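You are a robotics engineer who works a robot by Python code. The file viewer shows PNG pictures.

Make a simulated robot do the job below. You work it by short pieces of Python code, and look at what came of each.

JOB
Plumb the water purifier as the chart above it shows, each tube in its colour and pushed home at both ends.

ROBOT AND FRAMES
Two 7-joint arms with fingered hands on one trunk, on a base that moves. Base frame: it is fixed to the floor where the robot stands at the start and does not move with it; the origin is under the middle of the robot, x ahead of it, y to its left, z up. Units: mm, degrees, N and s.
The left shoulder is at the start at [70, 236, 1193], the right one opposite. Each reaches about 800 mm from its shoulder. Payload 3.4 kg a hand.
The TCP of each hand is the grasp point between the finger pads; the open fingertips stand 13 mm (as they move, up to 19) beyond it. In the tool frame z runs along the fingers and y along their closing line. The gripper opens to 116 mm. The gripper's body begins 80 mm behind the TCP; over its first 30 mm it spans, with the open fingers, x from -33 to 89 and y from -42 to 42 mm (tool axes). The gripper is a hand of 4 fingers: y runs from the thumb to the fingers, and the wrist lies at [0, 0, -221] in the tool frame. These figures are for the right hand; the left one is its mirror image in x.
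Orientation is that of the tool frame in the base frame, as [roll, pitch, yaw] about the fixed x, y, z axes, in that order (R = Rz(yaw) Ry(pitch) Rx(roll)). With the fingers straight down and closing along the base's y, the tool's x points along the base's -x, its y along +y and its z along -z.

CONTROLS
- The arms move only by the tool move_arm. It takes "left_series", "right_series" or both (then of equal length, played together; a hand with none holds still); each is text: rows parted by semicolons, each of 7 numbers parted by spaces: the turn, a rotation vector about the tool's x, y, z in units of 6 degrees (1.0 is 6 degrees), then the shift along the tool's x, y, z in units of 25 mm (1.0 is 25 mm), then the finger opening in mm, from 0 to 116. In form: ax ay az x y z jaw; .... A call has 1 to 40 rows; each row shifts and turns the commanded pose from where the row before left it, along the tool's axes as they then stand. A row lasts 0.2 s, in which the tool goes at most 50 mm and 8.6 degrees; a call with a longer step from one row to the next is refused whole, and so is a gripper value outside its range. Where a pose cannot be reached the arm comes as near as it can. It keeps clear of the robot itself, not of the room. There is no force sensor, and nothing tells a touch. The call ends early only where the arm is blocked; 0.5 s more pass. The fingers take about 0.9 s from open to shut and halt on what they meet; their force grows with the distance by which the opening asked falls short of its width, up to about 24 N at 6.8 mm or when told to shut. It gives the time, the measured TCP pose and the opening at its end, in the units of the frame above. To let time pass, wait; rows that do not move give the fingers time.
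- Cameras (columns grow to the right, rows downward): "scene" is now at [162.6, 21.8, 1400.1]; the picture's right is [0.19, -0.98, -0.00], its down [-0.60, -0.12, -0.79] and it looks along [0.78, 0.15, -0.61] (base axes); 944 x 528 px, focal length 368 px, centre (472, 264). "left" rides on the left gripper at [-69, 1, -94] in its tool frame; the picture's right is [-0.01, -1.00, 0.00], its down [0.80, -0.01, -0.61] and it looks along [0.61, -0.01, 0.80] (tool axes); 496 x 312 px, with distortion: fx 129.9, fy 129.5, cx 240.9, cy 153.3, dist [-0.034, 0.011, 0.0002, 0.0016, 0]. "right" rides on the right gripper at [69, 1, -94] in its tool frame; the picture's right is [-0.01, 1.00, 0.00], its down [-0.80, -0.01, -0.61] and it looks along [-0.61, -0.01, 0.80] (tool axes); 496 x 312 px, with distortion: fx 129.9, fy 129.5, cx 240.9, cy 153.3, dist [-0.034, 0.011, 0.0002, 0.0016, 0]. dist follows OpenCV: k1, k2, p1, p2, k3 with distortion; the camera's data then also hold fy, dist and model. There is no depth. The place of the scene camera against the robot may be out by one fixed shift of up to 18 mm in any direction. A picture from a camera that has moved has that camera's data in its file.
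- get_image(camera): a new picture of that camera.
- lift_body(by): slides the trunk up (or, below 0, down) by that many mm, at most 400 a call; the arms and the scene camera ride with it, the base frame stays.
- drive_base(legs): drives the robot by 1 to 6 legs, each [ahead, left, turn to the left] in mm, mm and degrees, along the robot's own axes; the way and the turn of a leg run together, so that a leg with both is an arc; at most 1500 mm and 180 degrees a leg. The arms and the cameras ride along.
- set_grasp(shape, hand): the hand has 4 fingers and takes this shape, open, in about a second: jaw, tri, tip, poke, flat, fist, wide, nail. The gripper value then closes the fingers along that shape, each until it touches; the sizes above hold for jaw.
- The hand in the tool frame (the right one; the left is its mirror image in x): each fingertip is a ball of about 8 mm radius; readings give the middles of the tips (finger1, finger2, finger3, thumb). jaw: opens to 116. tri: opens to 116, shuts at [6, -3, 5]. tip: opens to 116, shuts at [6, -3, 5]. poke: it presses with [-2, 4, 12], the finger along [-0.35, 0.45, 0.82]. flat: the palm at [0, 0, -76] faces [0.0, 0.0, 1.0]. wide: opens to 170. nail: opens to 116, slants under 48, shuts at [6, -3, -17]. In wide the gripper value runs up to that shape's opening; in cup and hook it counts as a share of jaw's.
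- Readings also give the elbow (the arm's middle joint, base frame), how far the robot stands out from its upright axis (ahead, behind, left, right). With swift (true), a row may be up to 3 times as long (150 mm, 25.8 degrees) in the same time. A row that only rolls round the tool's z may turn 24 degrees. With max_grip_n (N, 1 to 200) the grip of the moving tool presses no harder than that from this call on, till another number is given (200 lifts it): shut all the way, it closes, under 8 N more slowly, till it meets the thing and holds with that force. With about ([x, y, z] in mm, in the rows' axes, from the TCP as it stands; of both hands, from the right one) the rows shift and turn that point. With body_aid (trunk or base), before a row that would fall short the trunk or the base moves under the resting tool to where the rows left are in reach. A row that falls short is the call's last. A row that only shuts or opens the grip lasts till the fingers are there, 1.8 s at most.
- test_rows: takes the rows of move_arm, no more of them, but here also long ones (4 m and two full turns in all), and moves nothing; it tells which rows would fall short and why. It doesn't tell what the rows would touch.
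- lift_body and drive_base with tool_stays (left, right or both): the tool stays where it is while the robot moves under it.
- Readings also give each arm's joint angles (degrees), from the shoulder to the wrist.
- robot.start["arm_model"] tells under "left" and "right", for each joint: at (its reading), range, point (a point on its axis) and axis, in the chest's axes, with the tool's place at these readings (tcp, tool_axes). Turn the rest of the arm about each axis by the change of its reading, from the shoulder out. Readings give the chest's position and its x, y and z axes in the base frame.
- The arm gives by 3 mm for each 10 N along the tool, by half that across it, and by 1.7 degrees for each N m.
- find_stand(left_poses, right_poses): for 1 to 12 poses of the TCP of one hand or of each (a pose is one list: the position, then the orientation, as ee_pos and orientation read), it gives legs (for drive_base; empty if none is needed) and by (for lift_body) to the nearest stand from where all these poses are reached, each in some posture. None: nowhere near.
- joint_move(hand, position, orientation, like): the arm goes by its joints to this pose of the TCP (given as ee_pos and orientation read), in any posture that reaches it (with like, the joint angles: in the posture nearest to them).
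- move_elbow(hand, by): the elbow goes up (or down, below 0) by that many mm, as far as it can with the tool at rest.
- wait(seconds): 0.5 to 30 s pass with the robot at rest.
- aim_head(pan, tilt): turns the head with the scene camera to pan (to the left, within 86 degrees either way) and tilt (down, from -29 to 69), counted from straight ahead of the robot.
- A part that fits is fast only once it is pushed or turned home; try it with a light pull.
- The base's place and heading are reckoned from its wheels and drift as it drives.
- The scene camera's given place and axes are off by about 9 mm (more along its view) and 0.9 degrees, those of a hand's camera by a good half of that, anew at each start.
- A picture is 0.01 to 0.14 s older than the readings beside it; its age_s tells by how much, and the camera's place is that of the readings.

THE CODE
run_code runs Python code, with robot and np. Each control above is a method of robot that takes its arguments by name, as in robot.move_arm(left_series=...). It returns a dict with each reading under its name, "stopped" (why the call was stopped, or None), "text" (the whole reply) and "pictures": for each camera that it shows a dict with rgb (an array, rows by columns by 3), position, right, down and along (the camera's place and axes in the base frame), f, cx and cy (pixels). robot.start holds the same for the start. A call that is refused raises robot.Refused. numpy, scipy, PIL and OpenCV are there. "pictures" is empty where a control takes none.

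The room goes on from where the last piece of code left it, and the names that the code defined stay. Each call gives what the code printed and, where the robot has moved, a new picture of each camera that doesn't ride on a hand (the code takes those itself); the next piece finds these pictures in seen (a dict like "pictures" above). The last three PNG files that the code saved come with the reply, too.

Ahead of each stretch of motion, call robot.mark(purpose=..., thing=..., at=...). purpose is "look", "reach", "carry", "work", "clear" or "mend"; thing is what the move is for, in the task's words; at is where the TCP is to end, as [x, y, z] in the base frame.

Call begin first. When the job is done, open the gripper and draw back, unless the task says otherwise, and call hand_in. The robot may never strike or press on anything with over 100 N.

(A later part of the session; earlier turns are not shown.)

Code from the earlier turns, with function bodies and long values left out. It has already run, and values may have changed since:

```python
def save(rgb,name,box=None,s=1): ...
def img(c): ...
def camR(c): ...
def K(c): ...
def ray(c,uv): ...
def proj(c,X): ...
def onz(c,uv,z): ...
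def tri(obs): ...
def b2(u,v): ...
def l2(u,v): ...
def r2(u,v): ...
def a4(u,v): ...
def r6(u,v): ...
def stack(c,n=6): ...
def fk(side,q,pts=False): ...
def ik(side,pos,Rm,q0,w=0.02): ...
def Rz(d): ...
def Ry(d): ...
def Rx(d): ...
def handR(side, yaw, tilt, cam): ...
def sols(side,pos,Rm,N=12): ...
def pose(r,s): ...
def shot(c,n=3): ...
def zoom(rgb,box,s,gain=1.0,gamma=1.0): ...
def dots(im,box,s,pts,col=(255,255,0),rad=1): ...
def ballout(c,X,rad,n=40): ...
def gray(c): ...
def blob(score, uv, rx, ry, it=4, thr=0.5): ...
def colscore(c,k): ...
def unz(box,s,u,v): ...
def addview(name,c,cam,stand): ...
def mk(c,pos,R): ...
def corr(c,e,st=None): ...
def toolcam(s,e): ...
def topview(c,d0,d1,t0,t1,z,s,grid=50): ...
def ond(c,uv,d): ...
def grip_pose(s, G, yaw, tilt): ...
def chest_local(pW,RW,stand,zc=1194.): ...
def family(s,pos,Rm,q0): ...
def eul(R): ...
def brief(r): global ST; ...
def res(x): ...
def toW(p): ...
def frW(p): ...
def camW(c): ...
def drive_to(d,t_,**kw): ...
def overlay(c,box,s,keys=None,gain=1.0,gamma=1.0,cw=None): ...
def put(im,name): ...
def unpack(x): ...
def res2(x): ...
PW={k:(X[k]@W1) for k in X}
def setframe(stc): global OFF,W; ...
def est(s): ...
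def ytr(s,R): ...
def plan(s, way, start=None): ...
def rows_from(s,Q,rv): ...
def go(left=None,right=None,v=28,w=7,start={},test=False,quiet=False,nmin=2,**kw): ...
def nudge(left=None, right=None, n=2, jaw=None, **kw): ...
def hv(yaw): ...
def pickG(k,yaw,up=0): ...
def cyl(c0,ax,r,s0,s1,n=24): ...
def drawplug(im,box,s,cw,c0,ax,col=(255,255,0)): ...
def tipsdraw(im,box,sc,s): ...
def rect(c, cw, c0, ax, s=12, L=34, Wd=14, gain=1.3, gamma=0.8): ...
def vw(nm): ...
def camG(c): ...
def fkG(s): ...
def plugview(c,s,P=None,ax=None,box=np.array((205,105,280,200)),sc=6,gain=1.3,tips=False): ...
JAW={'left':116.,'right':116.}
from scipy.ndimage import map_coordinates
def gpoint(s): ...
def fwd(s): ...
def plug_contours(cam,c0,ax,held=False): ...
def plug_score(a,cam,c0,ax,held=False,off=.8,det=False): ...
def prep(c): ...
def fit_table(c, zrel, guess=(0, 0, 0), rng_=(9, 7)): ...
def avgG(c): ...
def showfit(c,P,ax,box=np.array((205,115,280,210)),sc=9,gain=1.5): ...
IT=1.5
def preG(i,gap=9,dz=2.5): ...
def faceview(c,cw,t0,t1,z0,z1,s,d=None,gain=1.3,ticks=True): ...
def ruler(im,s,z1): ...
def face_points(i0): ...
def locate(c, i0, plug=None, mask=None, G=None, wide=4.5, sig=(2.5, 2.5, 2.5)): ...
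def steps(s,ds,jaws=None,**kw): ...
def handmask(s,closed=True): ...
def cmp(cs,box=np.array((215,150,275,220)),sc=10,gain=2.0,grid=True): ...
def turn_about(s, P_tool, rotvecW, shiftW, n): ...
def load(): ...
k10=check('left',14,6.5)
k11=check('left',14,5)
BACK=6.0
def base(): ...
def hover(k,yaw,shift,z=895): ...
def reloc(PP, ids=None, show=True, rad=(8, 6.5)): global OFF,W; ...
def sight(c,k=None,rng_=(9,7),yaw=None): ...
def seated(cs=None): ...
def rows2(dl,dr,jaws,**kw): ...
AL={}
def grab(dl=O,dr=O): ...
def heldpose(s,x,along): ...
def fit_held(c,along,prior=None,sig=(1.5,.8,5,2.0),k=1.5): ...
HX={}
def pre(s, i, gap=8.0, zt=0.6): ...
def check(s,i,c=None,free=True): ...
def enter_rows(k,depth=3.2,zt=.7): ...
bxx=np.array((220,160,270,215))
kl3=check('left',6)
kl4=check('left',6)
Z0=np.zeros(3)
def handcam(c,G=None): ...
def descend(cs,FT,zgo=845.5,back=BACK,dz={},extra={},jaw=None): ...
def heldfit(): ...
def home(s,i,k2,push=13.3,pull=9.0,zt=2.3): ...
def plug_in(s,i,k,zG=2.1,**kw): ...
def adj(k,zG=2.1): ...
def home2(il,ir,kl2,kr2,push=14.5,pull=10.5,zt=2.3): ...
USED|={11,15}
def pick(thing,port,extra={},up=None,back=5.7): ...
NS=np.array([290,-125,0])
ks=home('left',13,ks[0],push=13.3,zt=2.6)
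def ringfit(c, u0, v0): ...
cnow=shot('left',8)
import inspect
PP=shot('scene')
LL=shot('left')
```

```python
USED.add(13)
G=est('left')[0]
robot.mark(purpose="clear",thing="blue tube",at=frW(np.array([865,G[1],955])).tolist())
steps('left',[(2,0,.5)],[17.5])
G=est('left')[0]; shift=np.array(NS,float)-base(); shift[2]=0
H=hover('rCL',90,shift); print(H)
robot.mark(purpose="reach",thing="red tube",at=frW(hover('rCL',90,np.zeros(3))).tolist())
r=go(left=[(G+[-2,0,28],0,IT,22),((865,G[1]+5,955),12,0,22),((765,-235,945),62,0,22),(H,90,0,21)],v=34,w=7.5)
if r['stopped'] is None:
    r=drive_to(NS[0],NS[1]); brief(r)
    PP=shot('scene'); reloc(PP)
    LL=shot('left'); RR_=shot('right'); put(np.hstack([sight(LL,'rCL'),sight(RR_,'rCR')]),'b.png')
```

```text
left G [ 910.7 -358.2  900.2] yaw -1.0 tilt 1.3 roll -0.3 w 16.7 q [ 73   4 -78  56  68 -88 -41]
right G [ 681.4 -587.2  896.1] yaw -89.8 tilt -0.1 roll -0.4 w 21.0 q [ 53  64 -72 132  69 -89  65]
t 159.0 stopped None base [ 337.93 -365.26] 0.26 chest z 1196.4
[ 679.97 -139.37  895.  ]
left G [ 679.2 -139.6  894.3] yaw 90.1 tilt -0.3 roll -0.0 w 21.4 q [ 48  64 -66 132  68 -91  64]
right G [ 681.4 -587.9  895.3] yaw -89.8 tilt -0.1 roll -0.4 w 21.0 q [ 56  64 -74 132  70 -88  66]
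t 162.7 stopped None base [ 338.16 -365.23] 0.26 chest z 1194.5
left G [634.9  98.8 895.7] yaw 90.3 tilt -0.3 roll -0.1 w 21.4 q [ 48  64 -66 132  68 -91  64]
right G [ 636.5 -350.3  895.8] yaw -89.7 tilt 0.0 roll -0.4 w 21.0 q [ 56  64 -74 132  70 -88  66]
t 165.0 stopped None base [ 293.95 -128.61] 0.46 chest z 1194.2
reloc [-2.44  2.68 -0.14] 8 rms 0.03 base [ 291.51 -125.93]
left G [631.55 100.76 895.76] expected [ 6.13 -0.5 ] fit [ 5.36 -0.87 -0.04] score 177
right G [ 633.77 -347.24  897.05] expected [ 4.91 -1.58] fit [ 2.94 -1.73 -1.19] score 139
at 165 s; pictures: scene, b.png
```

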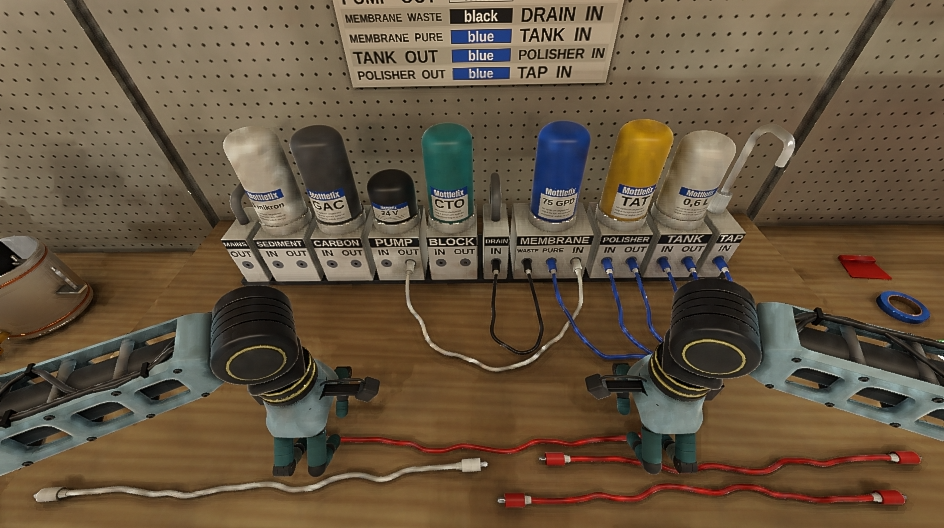

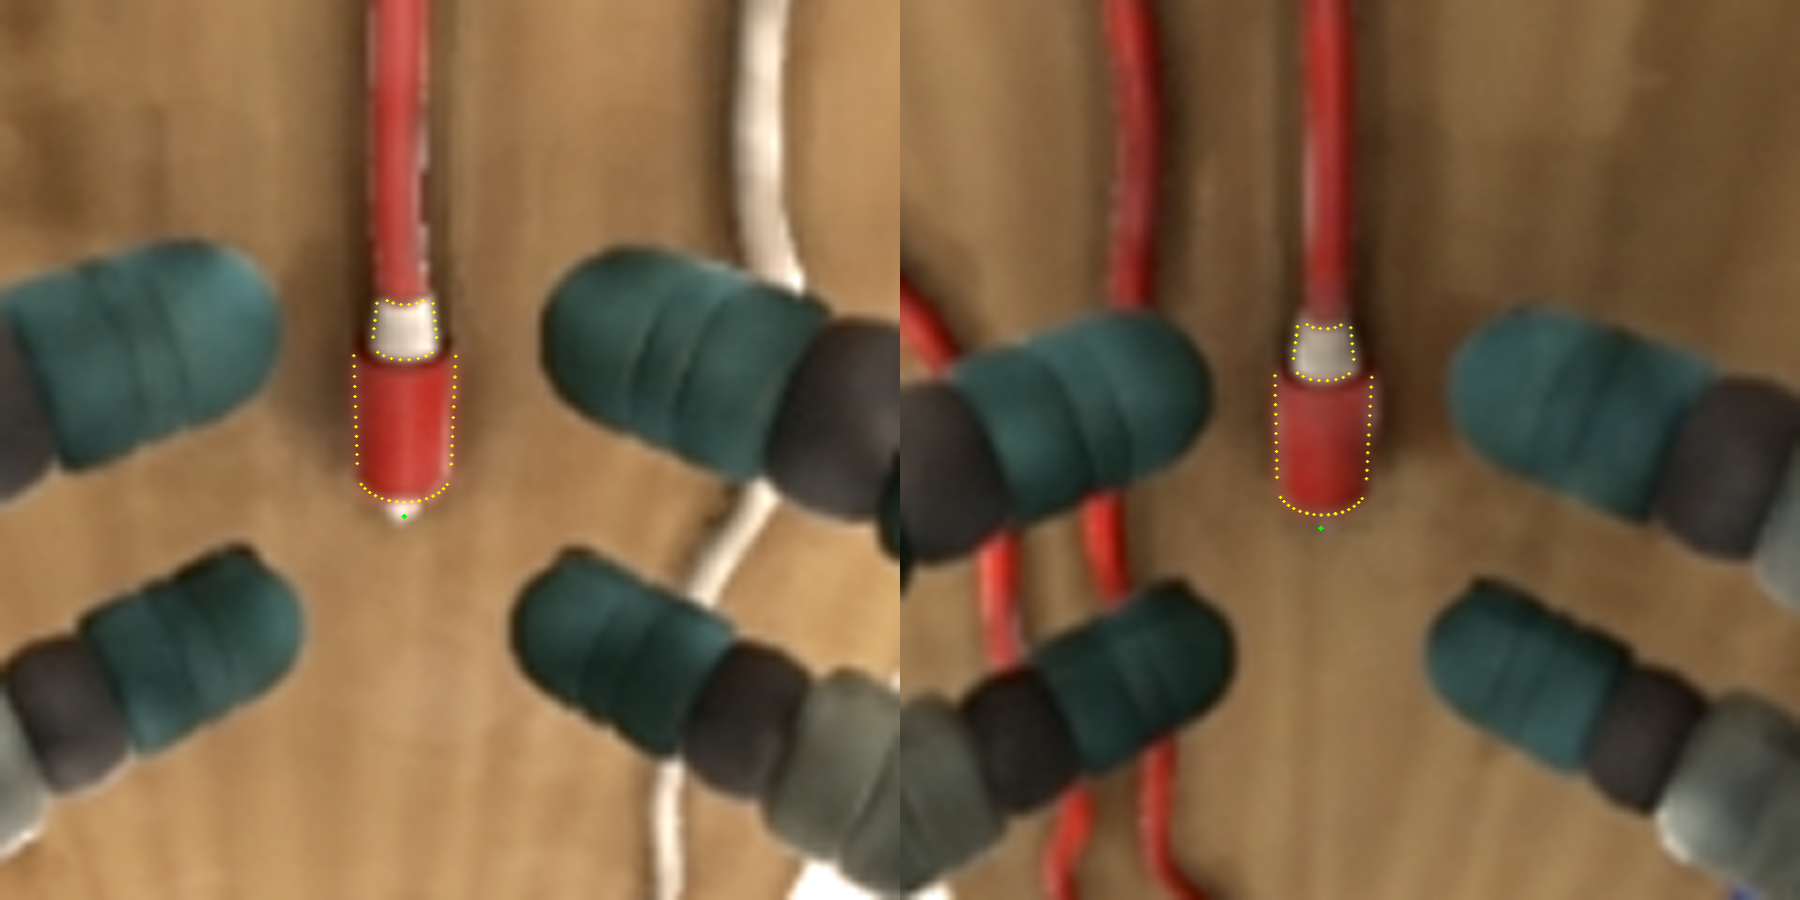

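```python
ok=pick('red tube',4,extra={'right':[2,0,0]}); print(ok)
```

```text
left G [634.2 100.4 848.5] yaw 90.0 tilt -0.3 roll 0.0 w 21.9 q [ 44  62 -70 127  61 -85  63]
right G [ 634.9 -346.2  847.8] yaw -90.7 tilt -0.1 roll 0.1 w 22.0 q [ 51  61 -78 127  62 -83  66]
t 166.6 stopped None base [ 291.51 -125.93] 0.46 chest z 1195.5
left G [633.23  99.71 848.47] fit [6.04 1.01 1.12] score 112 tips z [-18.1, -18.0, -18.0, -18.0]
right G [ 634.78 -346.27  848.9 ] fit [ 4.93 -2.76 -0.9 ] score 120 tips z [-16.9, -18.3, -18.0, -17.1]
left G [633.7 100.3 848.7] yaw 90.0 tilt 0.2 roll 0.1 w 7.0 q [ 44  62 -70 127  60 -86  63]
right G [ 636.5 -345.4  848.4] yaw -90.7 tilt -0.0 roll 0.2 w 7.8 q [ 51  61 -78 127  62 -83  66]
t 168.1 stopped None base [ 291.45 -125.81] 0.46 chest z 1195.2
left gripped [5.93 0.23 1.2 ] tips [[-18.4, 11.2, -18.7], [19.3, 15.8, -18.3], [18.5, -13.2, -17.7], [-18.9, -10.1, -17.2]]
right gripped [ 6.31 -0.19 -1.06] tips [[18.7, 9.9, -18.2], [-19.2, 13.9, -18.0], [-19.7, -13.7, -17.8], [18.4, -10.4, -18.5]]
left G [633.1  98.8 868.5] yaw 90.0 tilt 0.2 roll -0.0 w 4.9 q [ 46  62 -68 130  63 -88  64]
right G [ 635.5 -345.8  866.6] yaw -90.7 tilt -0.1 roll 0.1 w 5.2 q [ 53  62 -76 129  65 -86  67]
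t 170.6 stopped None base [ 291.42 -125.9 ] 0.46 chest z 1194.2
left along 5.9 [ 1.21  0.09  1.13 -2.37] [[-19.1, 10.3, -18.0], [19.2, 13.3, -18.0], [18.9, -13.2, -17.7], [-19.1, -7.1, -18.4]]
right along 6.3 [ 1.42  0.07  0.04 -1.27] [[18.9, 9.5, -17.6], [-18.7, 13.6, -18.2], [-18.9, -13.1, -18.7], [19.4, -9.1, -18.1]]
True
at 171 s; pictures: scene, a.png, b.png
```

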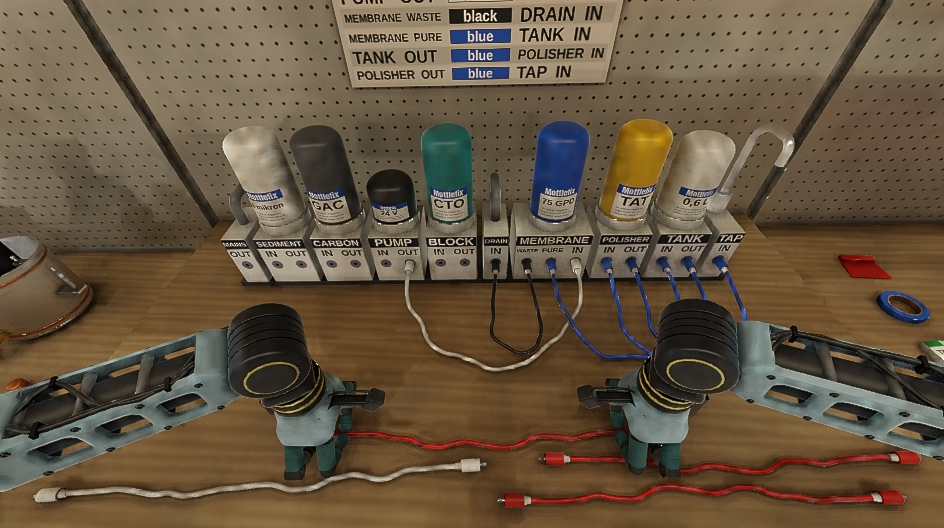

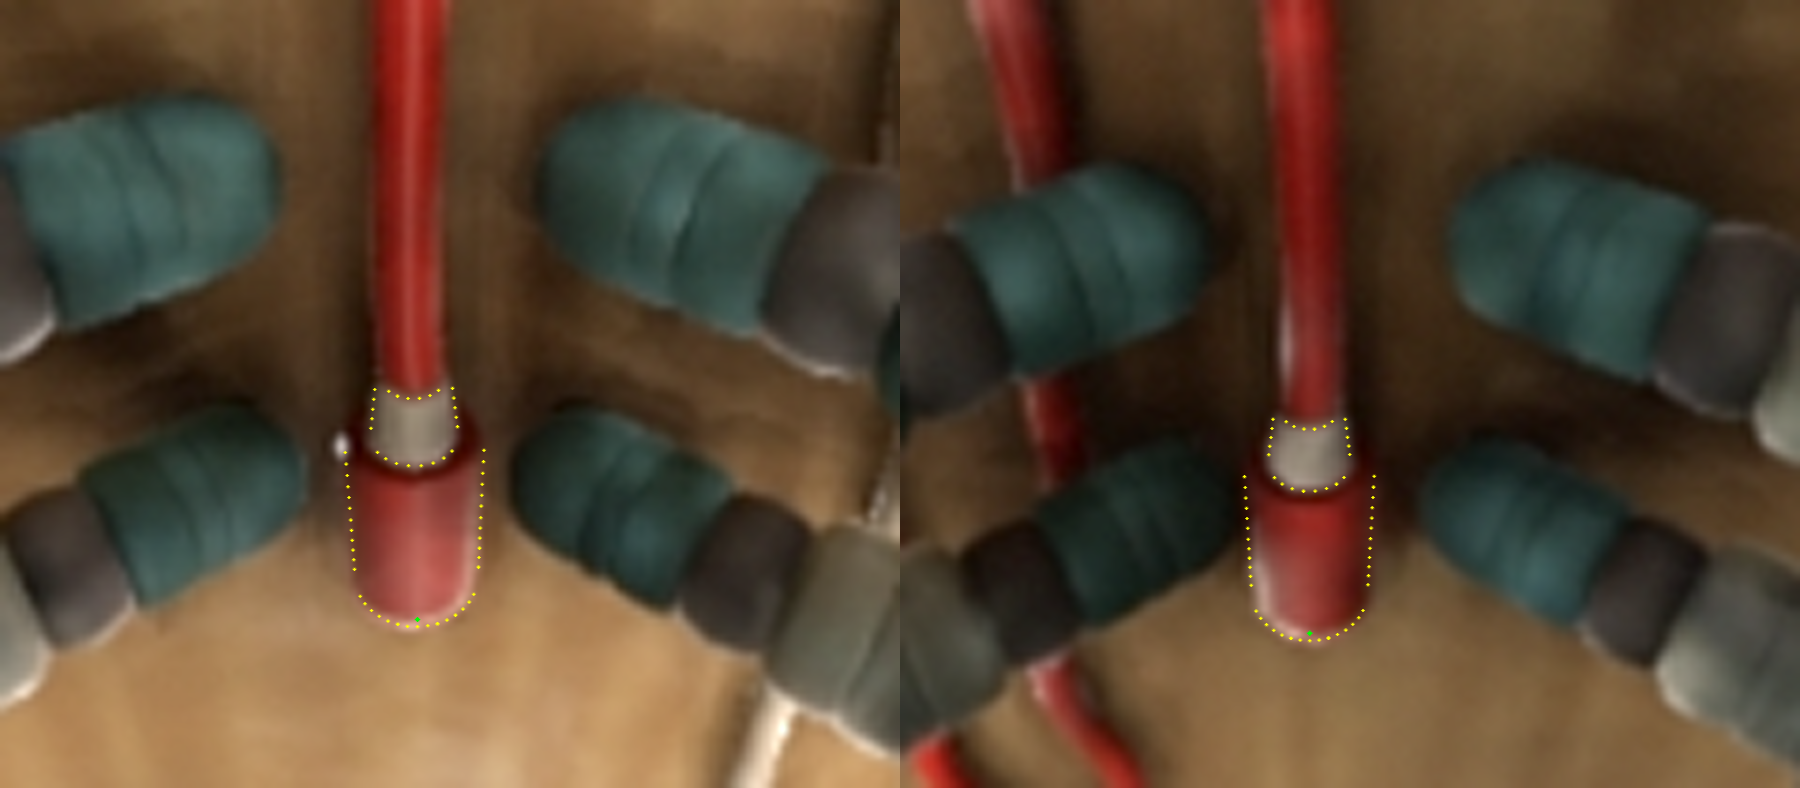

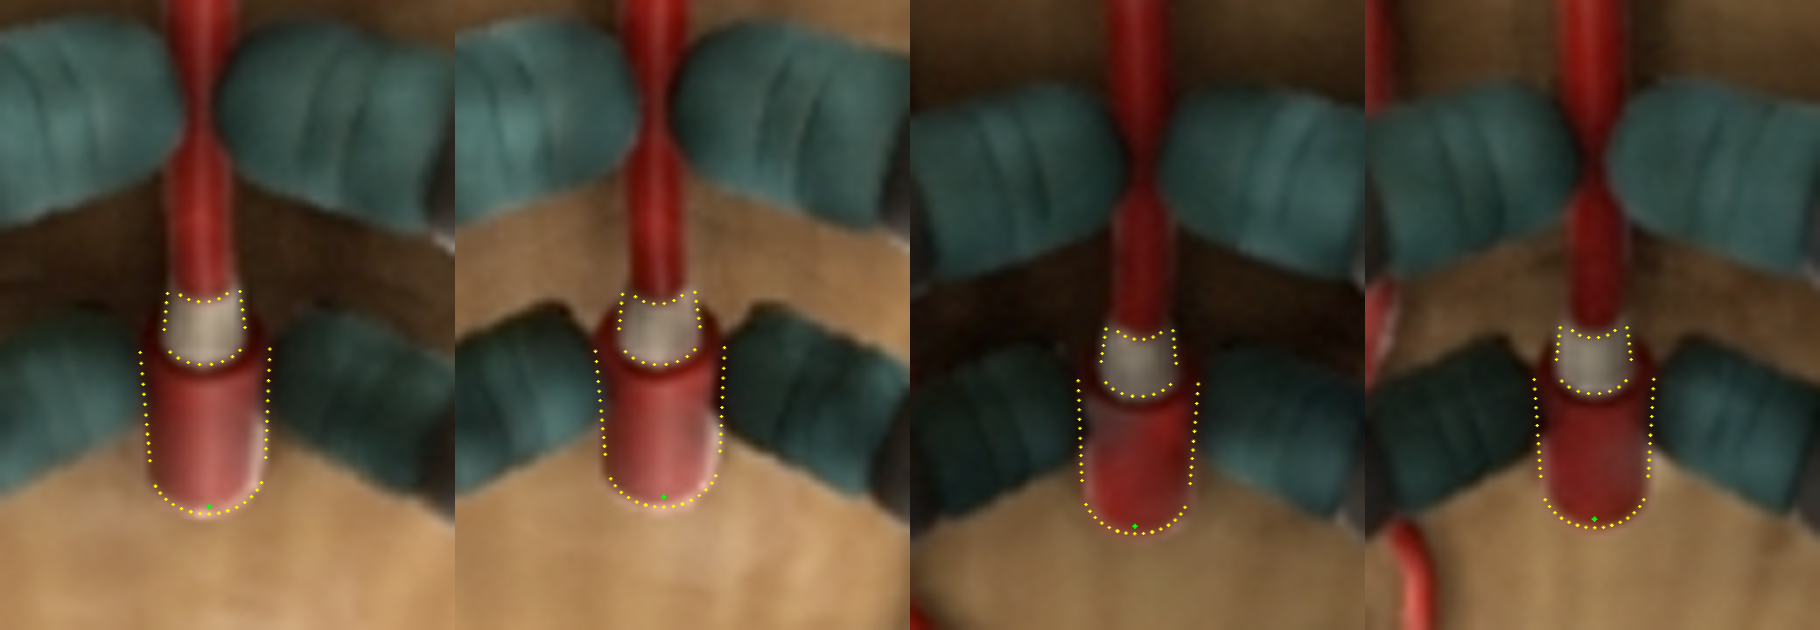

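```python
import linecache
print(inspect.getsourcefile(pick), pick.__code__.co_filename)
ks_=[k for k in linecache.cache if not k.endswith('.py') or 'piece' in k or 'code' in k]
print(ks_[-20:])
```

```text
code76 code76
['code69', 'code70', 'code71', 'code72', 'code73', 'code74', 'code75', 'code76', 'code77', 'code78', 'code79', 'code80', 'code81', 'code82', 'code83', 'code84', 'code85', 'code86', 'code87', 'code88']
at 171 s; pictures: none, as the robot has not moved
```

```python
robot.mark(purpose="carry",thing="red tube to CARBON OUT and BLOCK IN",at=frW(PW[4]-[56,0,14]).tolist())
r=go(left=[((655,75,945),72,0,0),((715,14,985),38,1,0)],right=[((655,-325,945),-72,0,0),((715,-266,985),-38,1,0)],v=28,w=7)
if r['stopped'] is None:
    r=drive_to(338,25); brief(r)
    PP=shot('scene'); reloc(PP); put(overlay(PP,(0,230,944,528),2,range(18)),'b.png')
```

```text
left G [714.8  14.3 986.4] yaw 37.8 tilt 1.2 roll 0.3 w 4.6 q [  70   42  -69  117   79 -103   19]
right G [ 713.4 -266.6  987.4] yaw -38.5 tilt 1.1 roll -0.3 w 5.2 q [  72   42  -71  117   80 -102   20]
t 173.1 stopped None base [ 291.45 -125.81] 0.46 chest z 1193.5
left G [760.4 163.4 985.5] yaw 38.1 tilt 0.9 roll 0.3 w 4.6 q [  70   42  -69  117   79 -103   19]
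right G [ 763.1 -117.2  988. ] yaw -38.2 tilt 1.0 roll -0.0 w 5.2 q [  72   42  -71  117   80 -102   20]
t 174.9 stopped None base [339.97  23.2 ] 0.36 chest z 1193.2
reloc [ 0.94  3.06 -0.14] 5 rms 0.20 base [340.91  26.26]
at 175 s; pictures: scene, b.png
```

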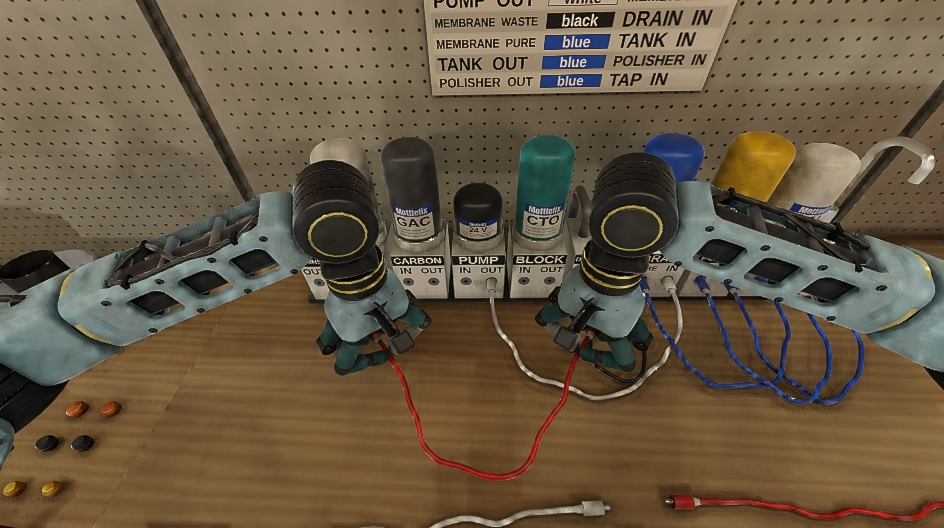

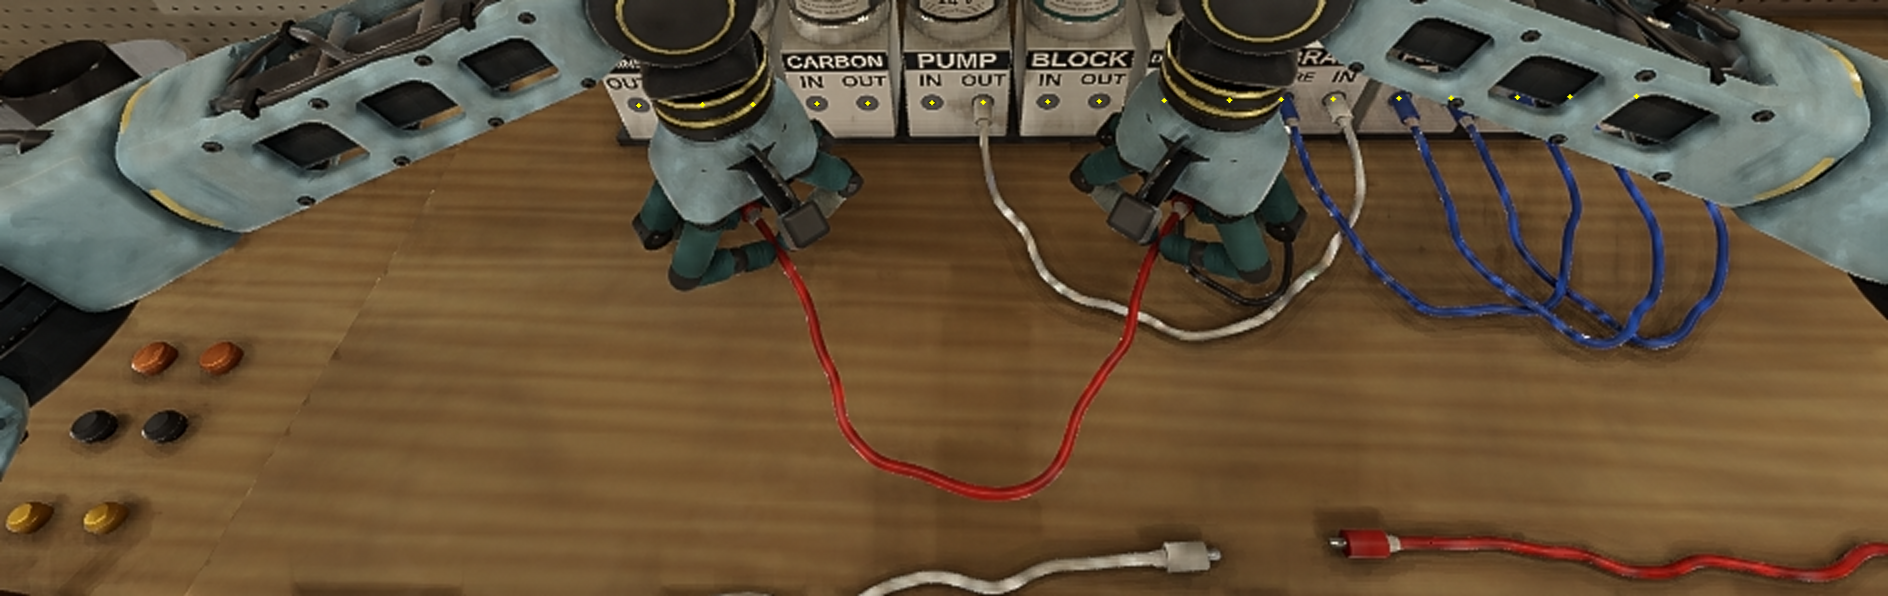

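```python
gl,yl=pre('left',4,zt=1.0)
r=go(left=[((835,122,968),12,IT,0),(gl+[-14,0,22],yl,IT,0),(gl,yl,IT,0)],
     right=[((825,-98,972),-14,IT,0),((858,-86,952),-5,IT,0),((866,-84,945),-3,IT,0)],v=24,w=7)
kl=check('left',4); print(load())
put(np.hstack([kl['im'],zoom(kl['c']['rgb'],(150,120,330,240),6,1.6,.75)]),'a.png')
put(robot.start['pictures']['scene']['rgb'],'b.png')
```

```text
left G [896.5 105.7 902. ] yaw -0.5 tilt 1.6 roll -0.4 w 4.5 q [ 71  20 -77  75  70 -90 -38]
right G [867.2 -84.6 945.8] yaw -3.0 tilt 1.6 roll -0.1 w 5.0 q [ 74  30 -76  89  74 -94 -30]
t 178.0 stopped None base [340.91  26.26] 0.36 chest z 1194.5
left held(drop,side,yaw,pitch) [ 1.43  0.24  1.73 -2.5 ] G-port [-34.93  -2.87   3.13] tip-port [-7.5  -2.04  0.87] loc [-0.33 -0.94 -0.09] {'b': (32, 0.2), 'r1': (16, -0.11), 'r4': (23, -0.1), 'r7': (16, -0.05), 'r8': (35, -0.0), 't': (42, -0.2)}
pitch -0.0034
at 178 s; pictures: scene, a.png, b.png
```

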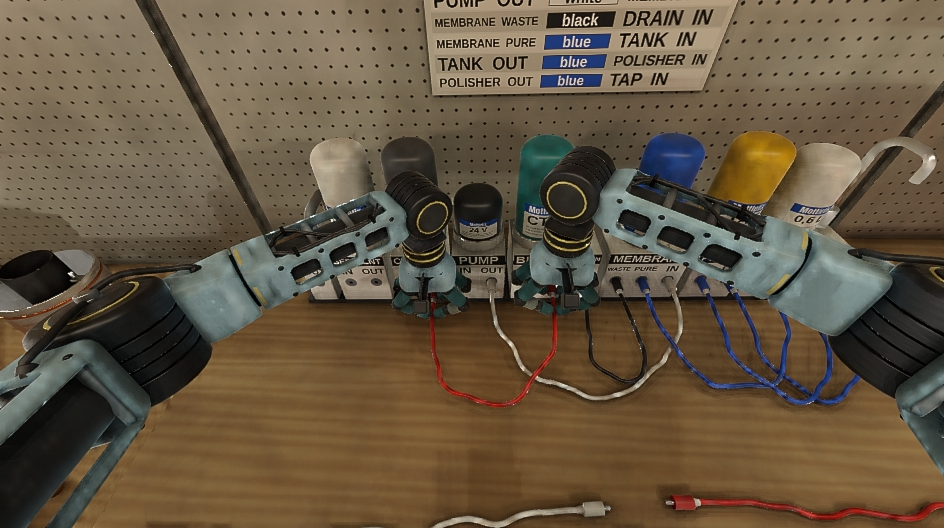

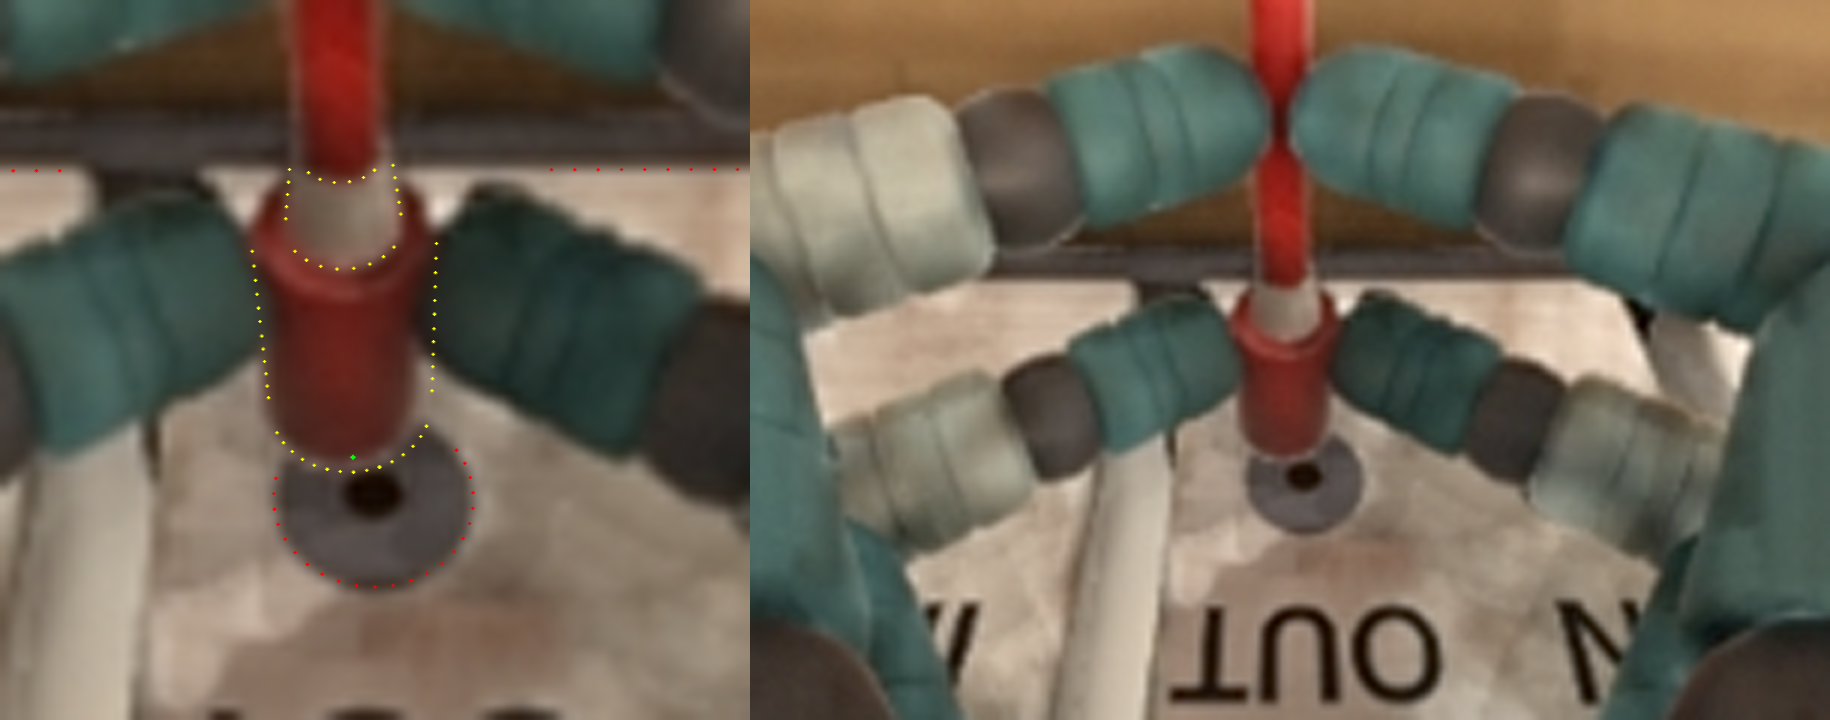

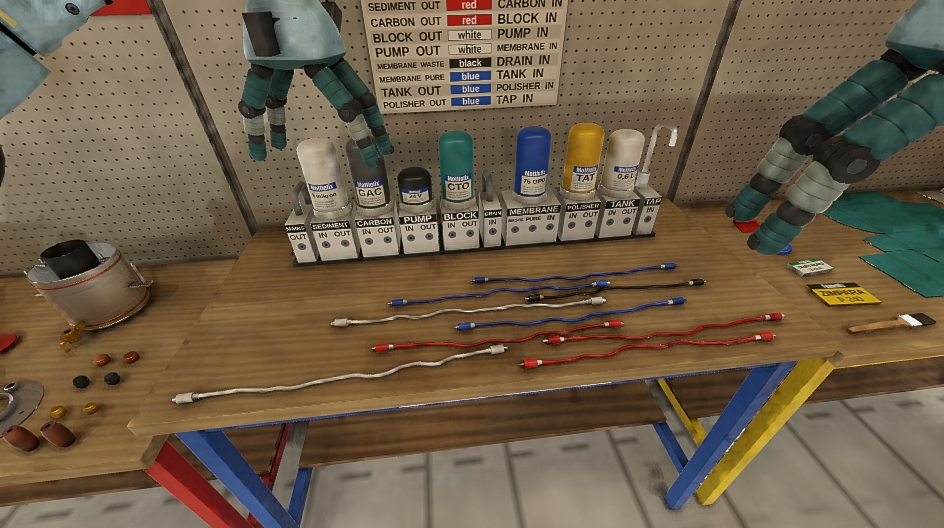

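```python
robot.mark(purpose="work",thing="red tube into CARBON OUT",at=frW(PW[4]-[37,0,14]).tolist())
kl['e'][1]=-2.6
ks=plug_in('left',4,kl)
```

```text
left G [904.5 107.3 902. ] yaw -0.6 tilt 1.6 roll -0.3 w 4.6 q [ 71  19 -77  72  70 -89 -40]
right G [866.7 -84.5 946.1] yaw -3.0 tilt 1.6 roll -0.1 w 5.0 q [ 74  30 -76  89  74 -94 -30]
t 179.1 stopped None base [340.91  26.26] 0.36 chest z 1194.8
left held(drop,side,yaw,pitch) [ 1.7   0.32  1.46 -2.01] G-port [-26.09   0.04   3.11] tip-port [1.35 0.82 0.76] loc [ 0.32 -1.12 -0.09] {'b': (26, 0.11), 'r1': (21, -0.09), 'r4': (18, -0.25), 'r7': (30, -0.1), 'r8': (32, -0.01), 't': (39, -0.29)}
pitch -0.0028
left G [915.6 106.6 901.1] yaw -0.6 tilt 1.9 roll -0.3 w 4.2 q [ 72  17 -77  67  70 -89 -43]
right G [866.3 -84.9 945.2] yaw -2.9 tilt 1.8 roll 0.0 w 5.0 q [ 74  30 -76  89  74 -94 -30]
t 180.7 stopped None base [340.78  26.19] 0.36 chest z 1193.3
left held(drop,side,yaw,pitch) [ 3.12  0.33  1.53 -1.42] G-port [-15.29  -0.27   2.09] tip-port [12.19  0.57 -1.3 ] loc [-0.24 -0.68  0.8 ] {'b': (22, 0.08), 'r1': (36, 0.02), 'r5': (7, -0.13), 'r7': (36, 0.0), 'r8': (20, -0.01), 't': (40, -0.2)}
pitch -0.0006
hand past flush by 2.6
left G [912.2 107.2 900.4] yaw -0.5 tilt 1.8 roll -0.3 w 3.5 q [ 72  18 -77  70  69 -89 -41]
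right G [868.6 -84.4 945.5] yaw -3.0 tilt 1.6 roll -0.0 w 4.9 q [ 74  30 -76  90  74 -95 -30]
t 182.0 stopped None base [341.23  26.26] 0.36 chest z 1194.9
left held(drop,side,yaw,pitch) [ 1.44  0.34  0.23 -0.8 ] G-port [-18.09  -0.2    1.74] tip-port [9.37 0.06 0.34] loc [ 0.65 -1.21  0.18] {'b': (22, 0.2), 'r1': (31, -0.0), 'r7': (36, 0.0), 'r8': (22, -0.0), 't': (40, -0.21)}
pitch -0.0048
at 182 s; pictures: scene, a.png
```

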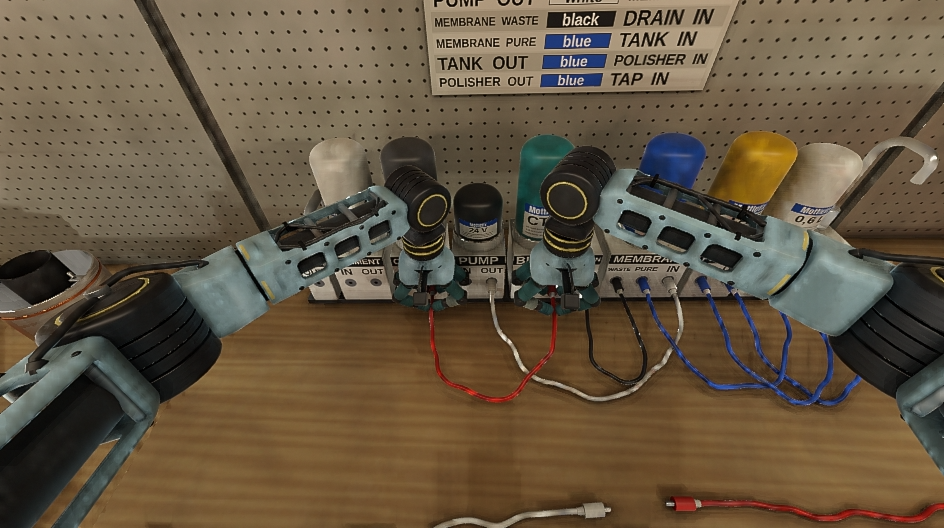

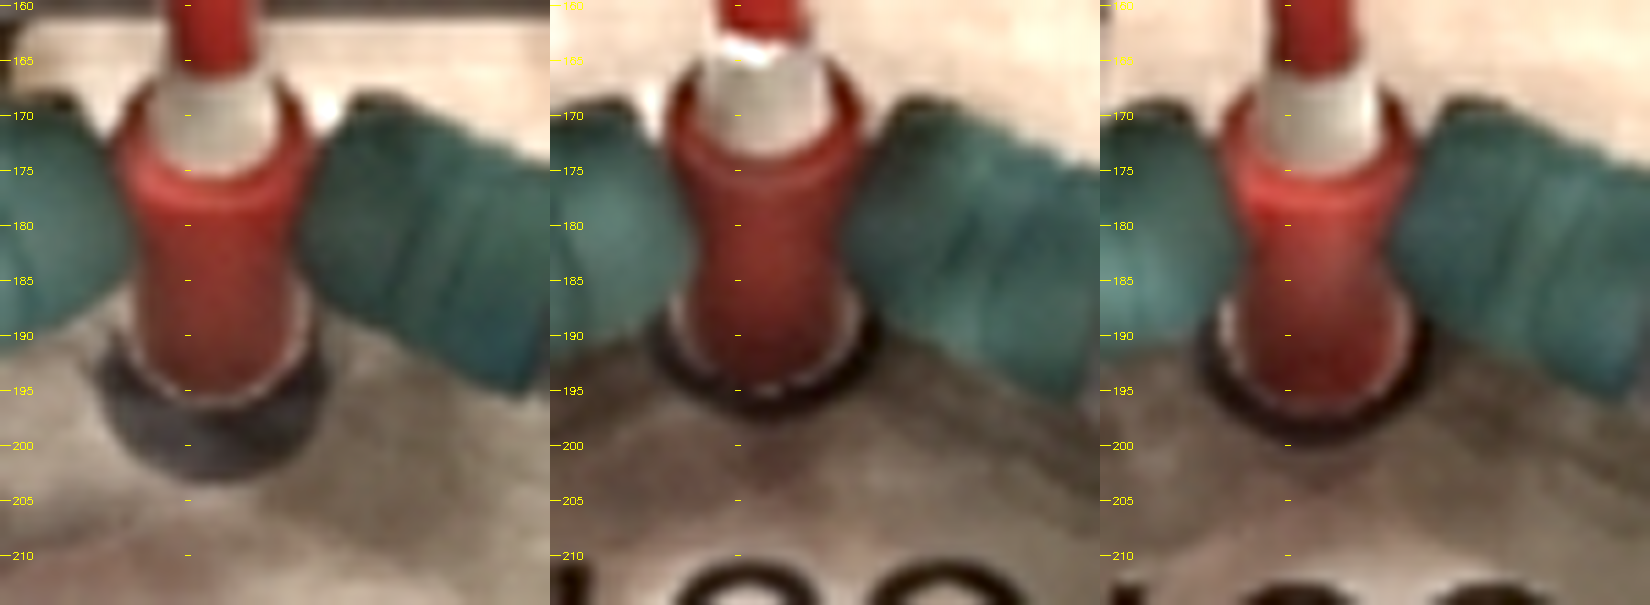

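```python
print([ringfit(k['c'],u,v).mean().round(2) for k,u,v in ((ks[1],239,189),(ks[2],239,191))])
USED.add(4)
robot.mark(purpose="clear",thing="red tube",at=frW([890,110,930]).tolist())
r=steps('left',[(2,0,.5)],[20])
GL,GR=est('left')[0],est('right')[0]
robot.mark(purpose="carry",thing="red tube into BLOCK IN",at=frW(PW[7]-[56,0,14]).tolist())
NS=np.array([242,160,0]); hl=hover('wAL',90,NS-base()); gr,yr=pre('right',7,zt=1.0); print(hl,gr)
r=go(left=[(GL+[-3,0,28],0,IT,22),((860,135,958),10,0,22),((770,215,950),50,0,22),((695,275,925),80,0,21),(hl,90,0,21)],
     right=[(GR,-3,IT,0),(GR+[0,8,0],-3,IT,0),((872,-58,938),0,IT,0),(gr+[-8,0,12],yr,IT,0),(gr,yr,IT,0)],v=34,w=7.5)
kr=check('right',7); print(load())
put(np.hstack([kr['im'],zoom(kr['c']['rgb'],(150,120,330,240),6,1.6,.75)]),'a.png')
```

```text
[np.float64(2.73), np.float64(2.75)]
left G [910.4 104.8 899.8] yaw -0.6 tilt 1.6 roll -0.3 w 20.4 q [ 72  18 -77  69  69 -89 -42]
right G [867.8 -85.6 947. ] yaw -3.0 tilt 1.7 roll -0.0 w 4.9 q [ 74  30 -76  89  74 -95 -30]
t 182.8 stopped None base [340.78  26.19] 0.36 chest z 1194.4
[665.96 288.18 895.  ] [894.33 -52.71 901.6 ]
left G [666.9 293.2 894.8] yaw 89.7 tilt -0.5 roll -0.4 w 20.8 q [ 50  75 -70 135  71 -84  58]
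right G [891.  -51.7 898.3] yaw -0.2 tilt 1.2 roll -0.2 w 4.9 q [ 72  20 -80  75  71 -89 -36]
t 187.2 stopped None base [340.91  26.26] 0.36 chest z 1195.4
right held(drop,side,yaw,pitch) [ 2.17  0.33  0.3  -2.67] G-port [-40.39   0.24  -0.92] tip-port [-12.54   0.61  -3.84] loc [-0.76 -0.67 -0.49] {'b': (63, -0.1), 'r3': (36, 0.09), 'r7': (29, 0.0), 'r8': (14, -0.05), 't': (30, -0.1)}
pitch -0.0027
at 187 s; pictures: scene, a.png
```

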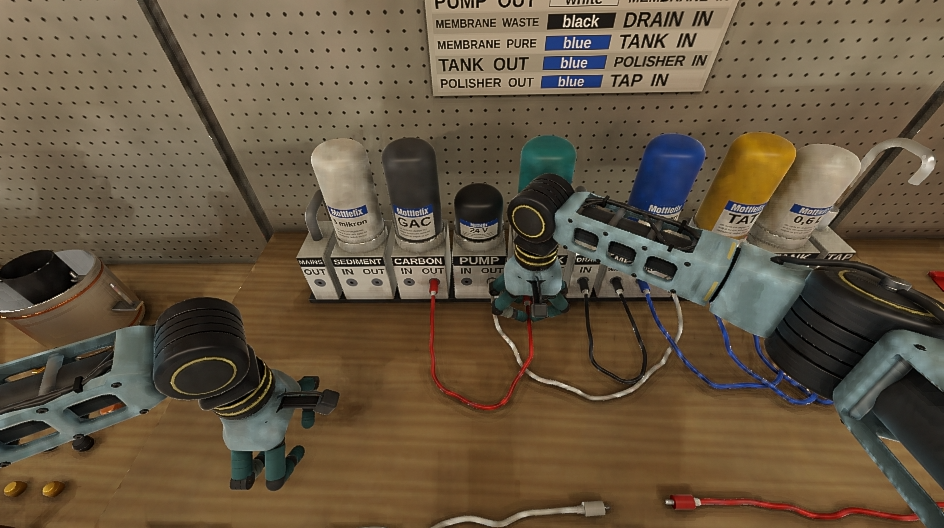

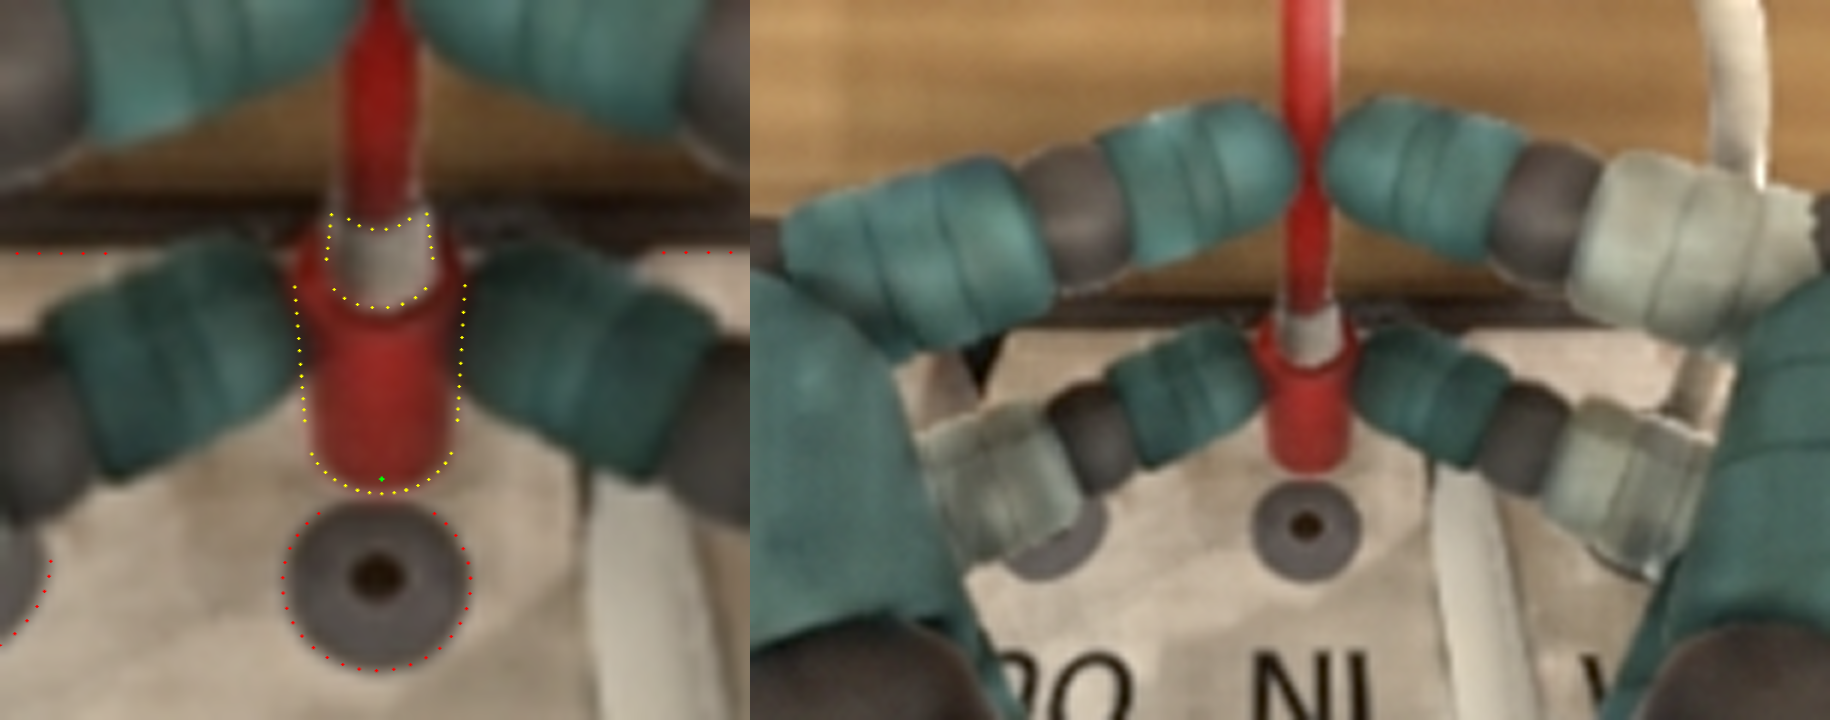

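```python
robot.mark(purpose="work",thing="red tube into BLOCK IN",at=frW(PW[7]-[37,0,14]).tolist())
ks=plug_in('right',7,kr,zG=2.6)
```

```text
left G [666.2 293.2 895.1] yaw 89.8 tilt -0.6 roll -0.2 w 20.8 q [ 50  75 -70 135  71 -84  58]
right G [904.5 -53.1 902.6] yaw -0.2 tilt 1.2 roll -0.2 w 4.9 q [ 73  18 -79  70  72 -89 -39]
t 188.4 stopped None base [340.91  26.26] 0.36 chest z 1195.4
right held(drop,side,yaw,pitch) [ 2.14  0.28  0.33 -1.91] G-port [-25.76  -1.15   3.91] tip-port [ 2.08 -0.77  1.22] loc [ 0.52 -1.05 -0.25] {'b': (55, -0.0), 'r3': (35, 0.01), 'r7': (15, -0.21), 't': (55, -0.09)}
pitch -0.0020
left G [664.8 292.6 895.8] yaw 89.7 tilt -0.6 roll -0.1 w 20.8 q [ 50  75 -70 134  71 -84  58]
right G [915.  -52.1 903. ] yaw -0.0 tilt 1.4 roll -0.2 w 4.6 q [ 73  16 -79  65  71 -88 -42]
t 189.9 stopped None base [340.82  26.29] 0.36 chest z 1194.8
right held(drop,side,yaw,pitch) [ 1.85  0.04 -0.07 -0.7 ] G-port [-15.36  -1.72   3.33] tip-port [12.49 -1.62  1.83] loc [-0.03 -2.71 -0.55] {'b': (57, 0.03), 'r3': (35, -0.01), 't': (54, -0.01)}
pitch 0.0004
hand past flush by 3.0
left G [668.1 291.7 894.9] yaw 89.7 tilt -0.5 roll -0.4 w 20.8 q [ 50  75 -70 135  71 -84  58]
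right G [913.5 -51.6 901.4] yaw -0.2 tilt 1.3 roll -0.3 w 4.3 q [ 73  17 -79  68  71 -88 -40]
t 191.0 stopped None base [341.23  26.26] 0.36 chest z 1195.3
right held(drop,side,yaw,pitch) [ 2.89  0.28 -0.35 -1.38] G-port [-17.55  -0.85   3.34] tip-port [10.32 -0.76  0.34] loc [-0.65 -1.65 -0.09] {'b': (55, 0.0), 'r3': (35, 0.03), 'r7': (2, 0.32), 't': (54, -0.04)}
pitch -0.0034
at 191 s; pictures: scene, a.png
```

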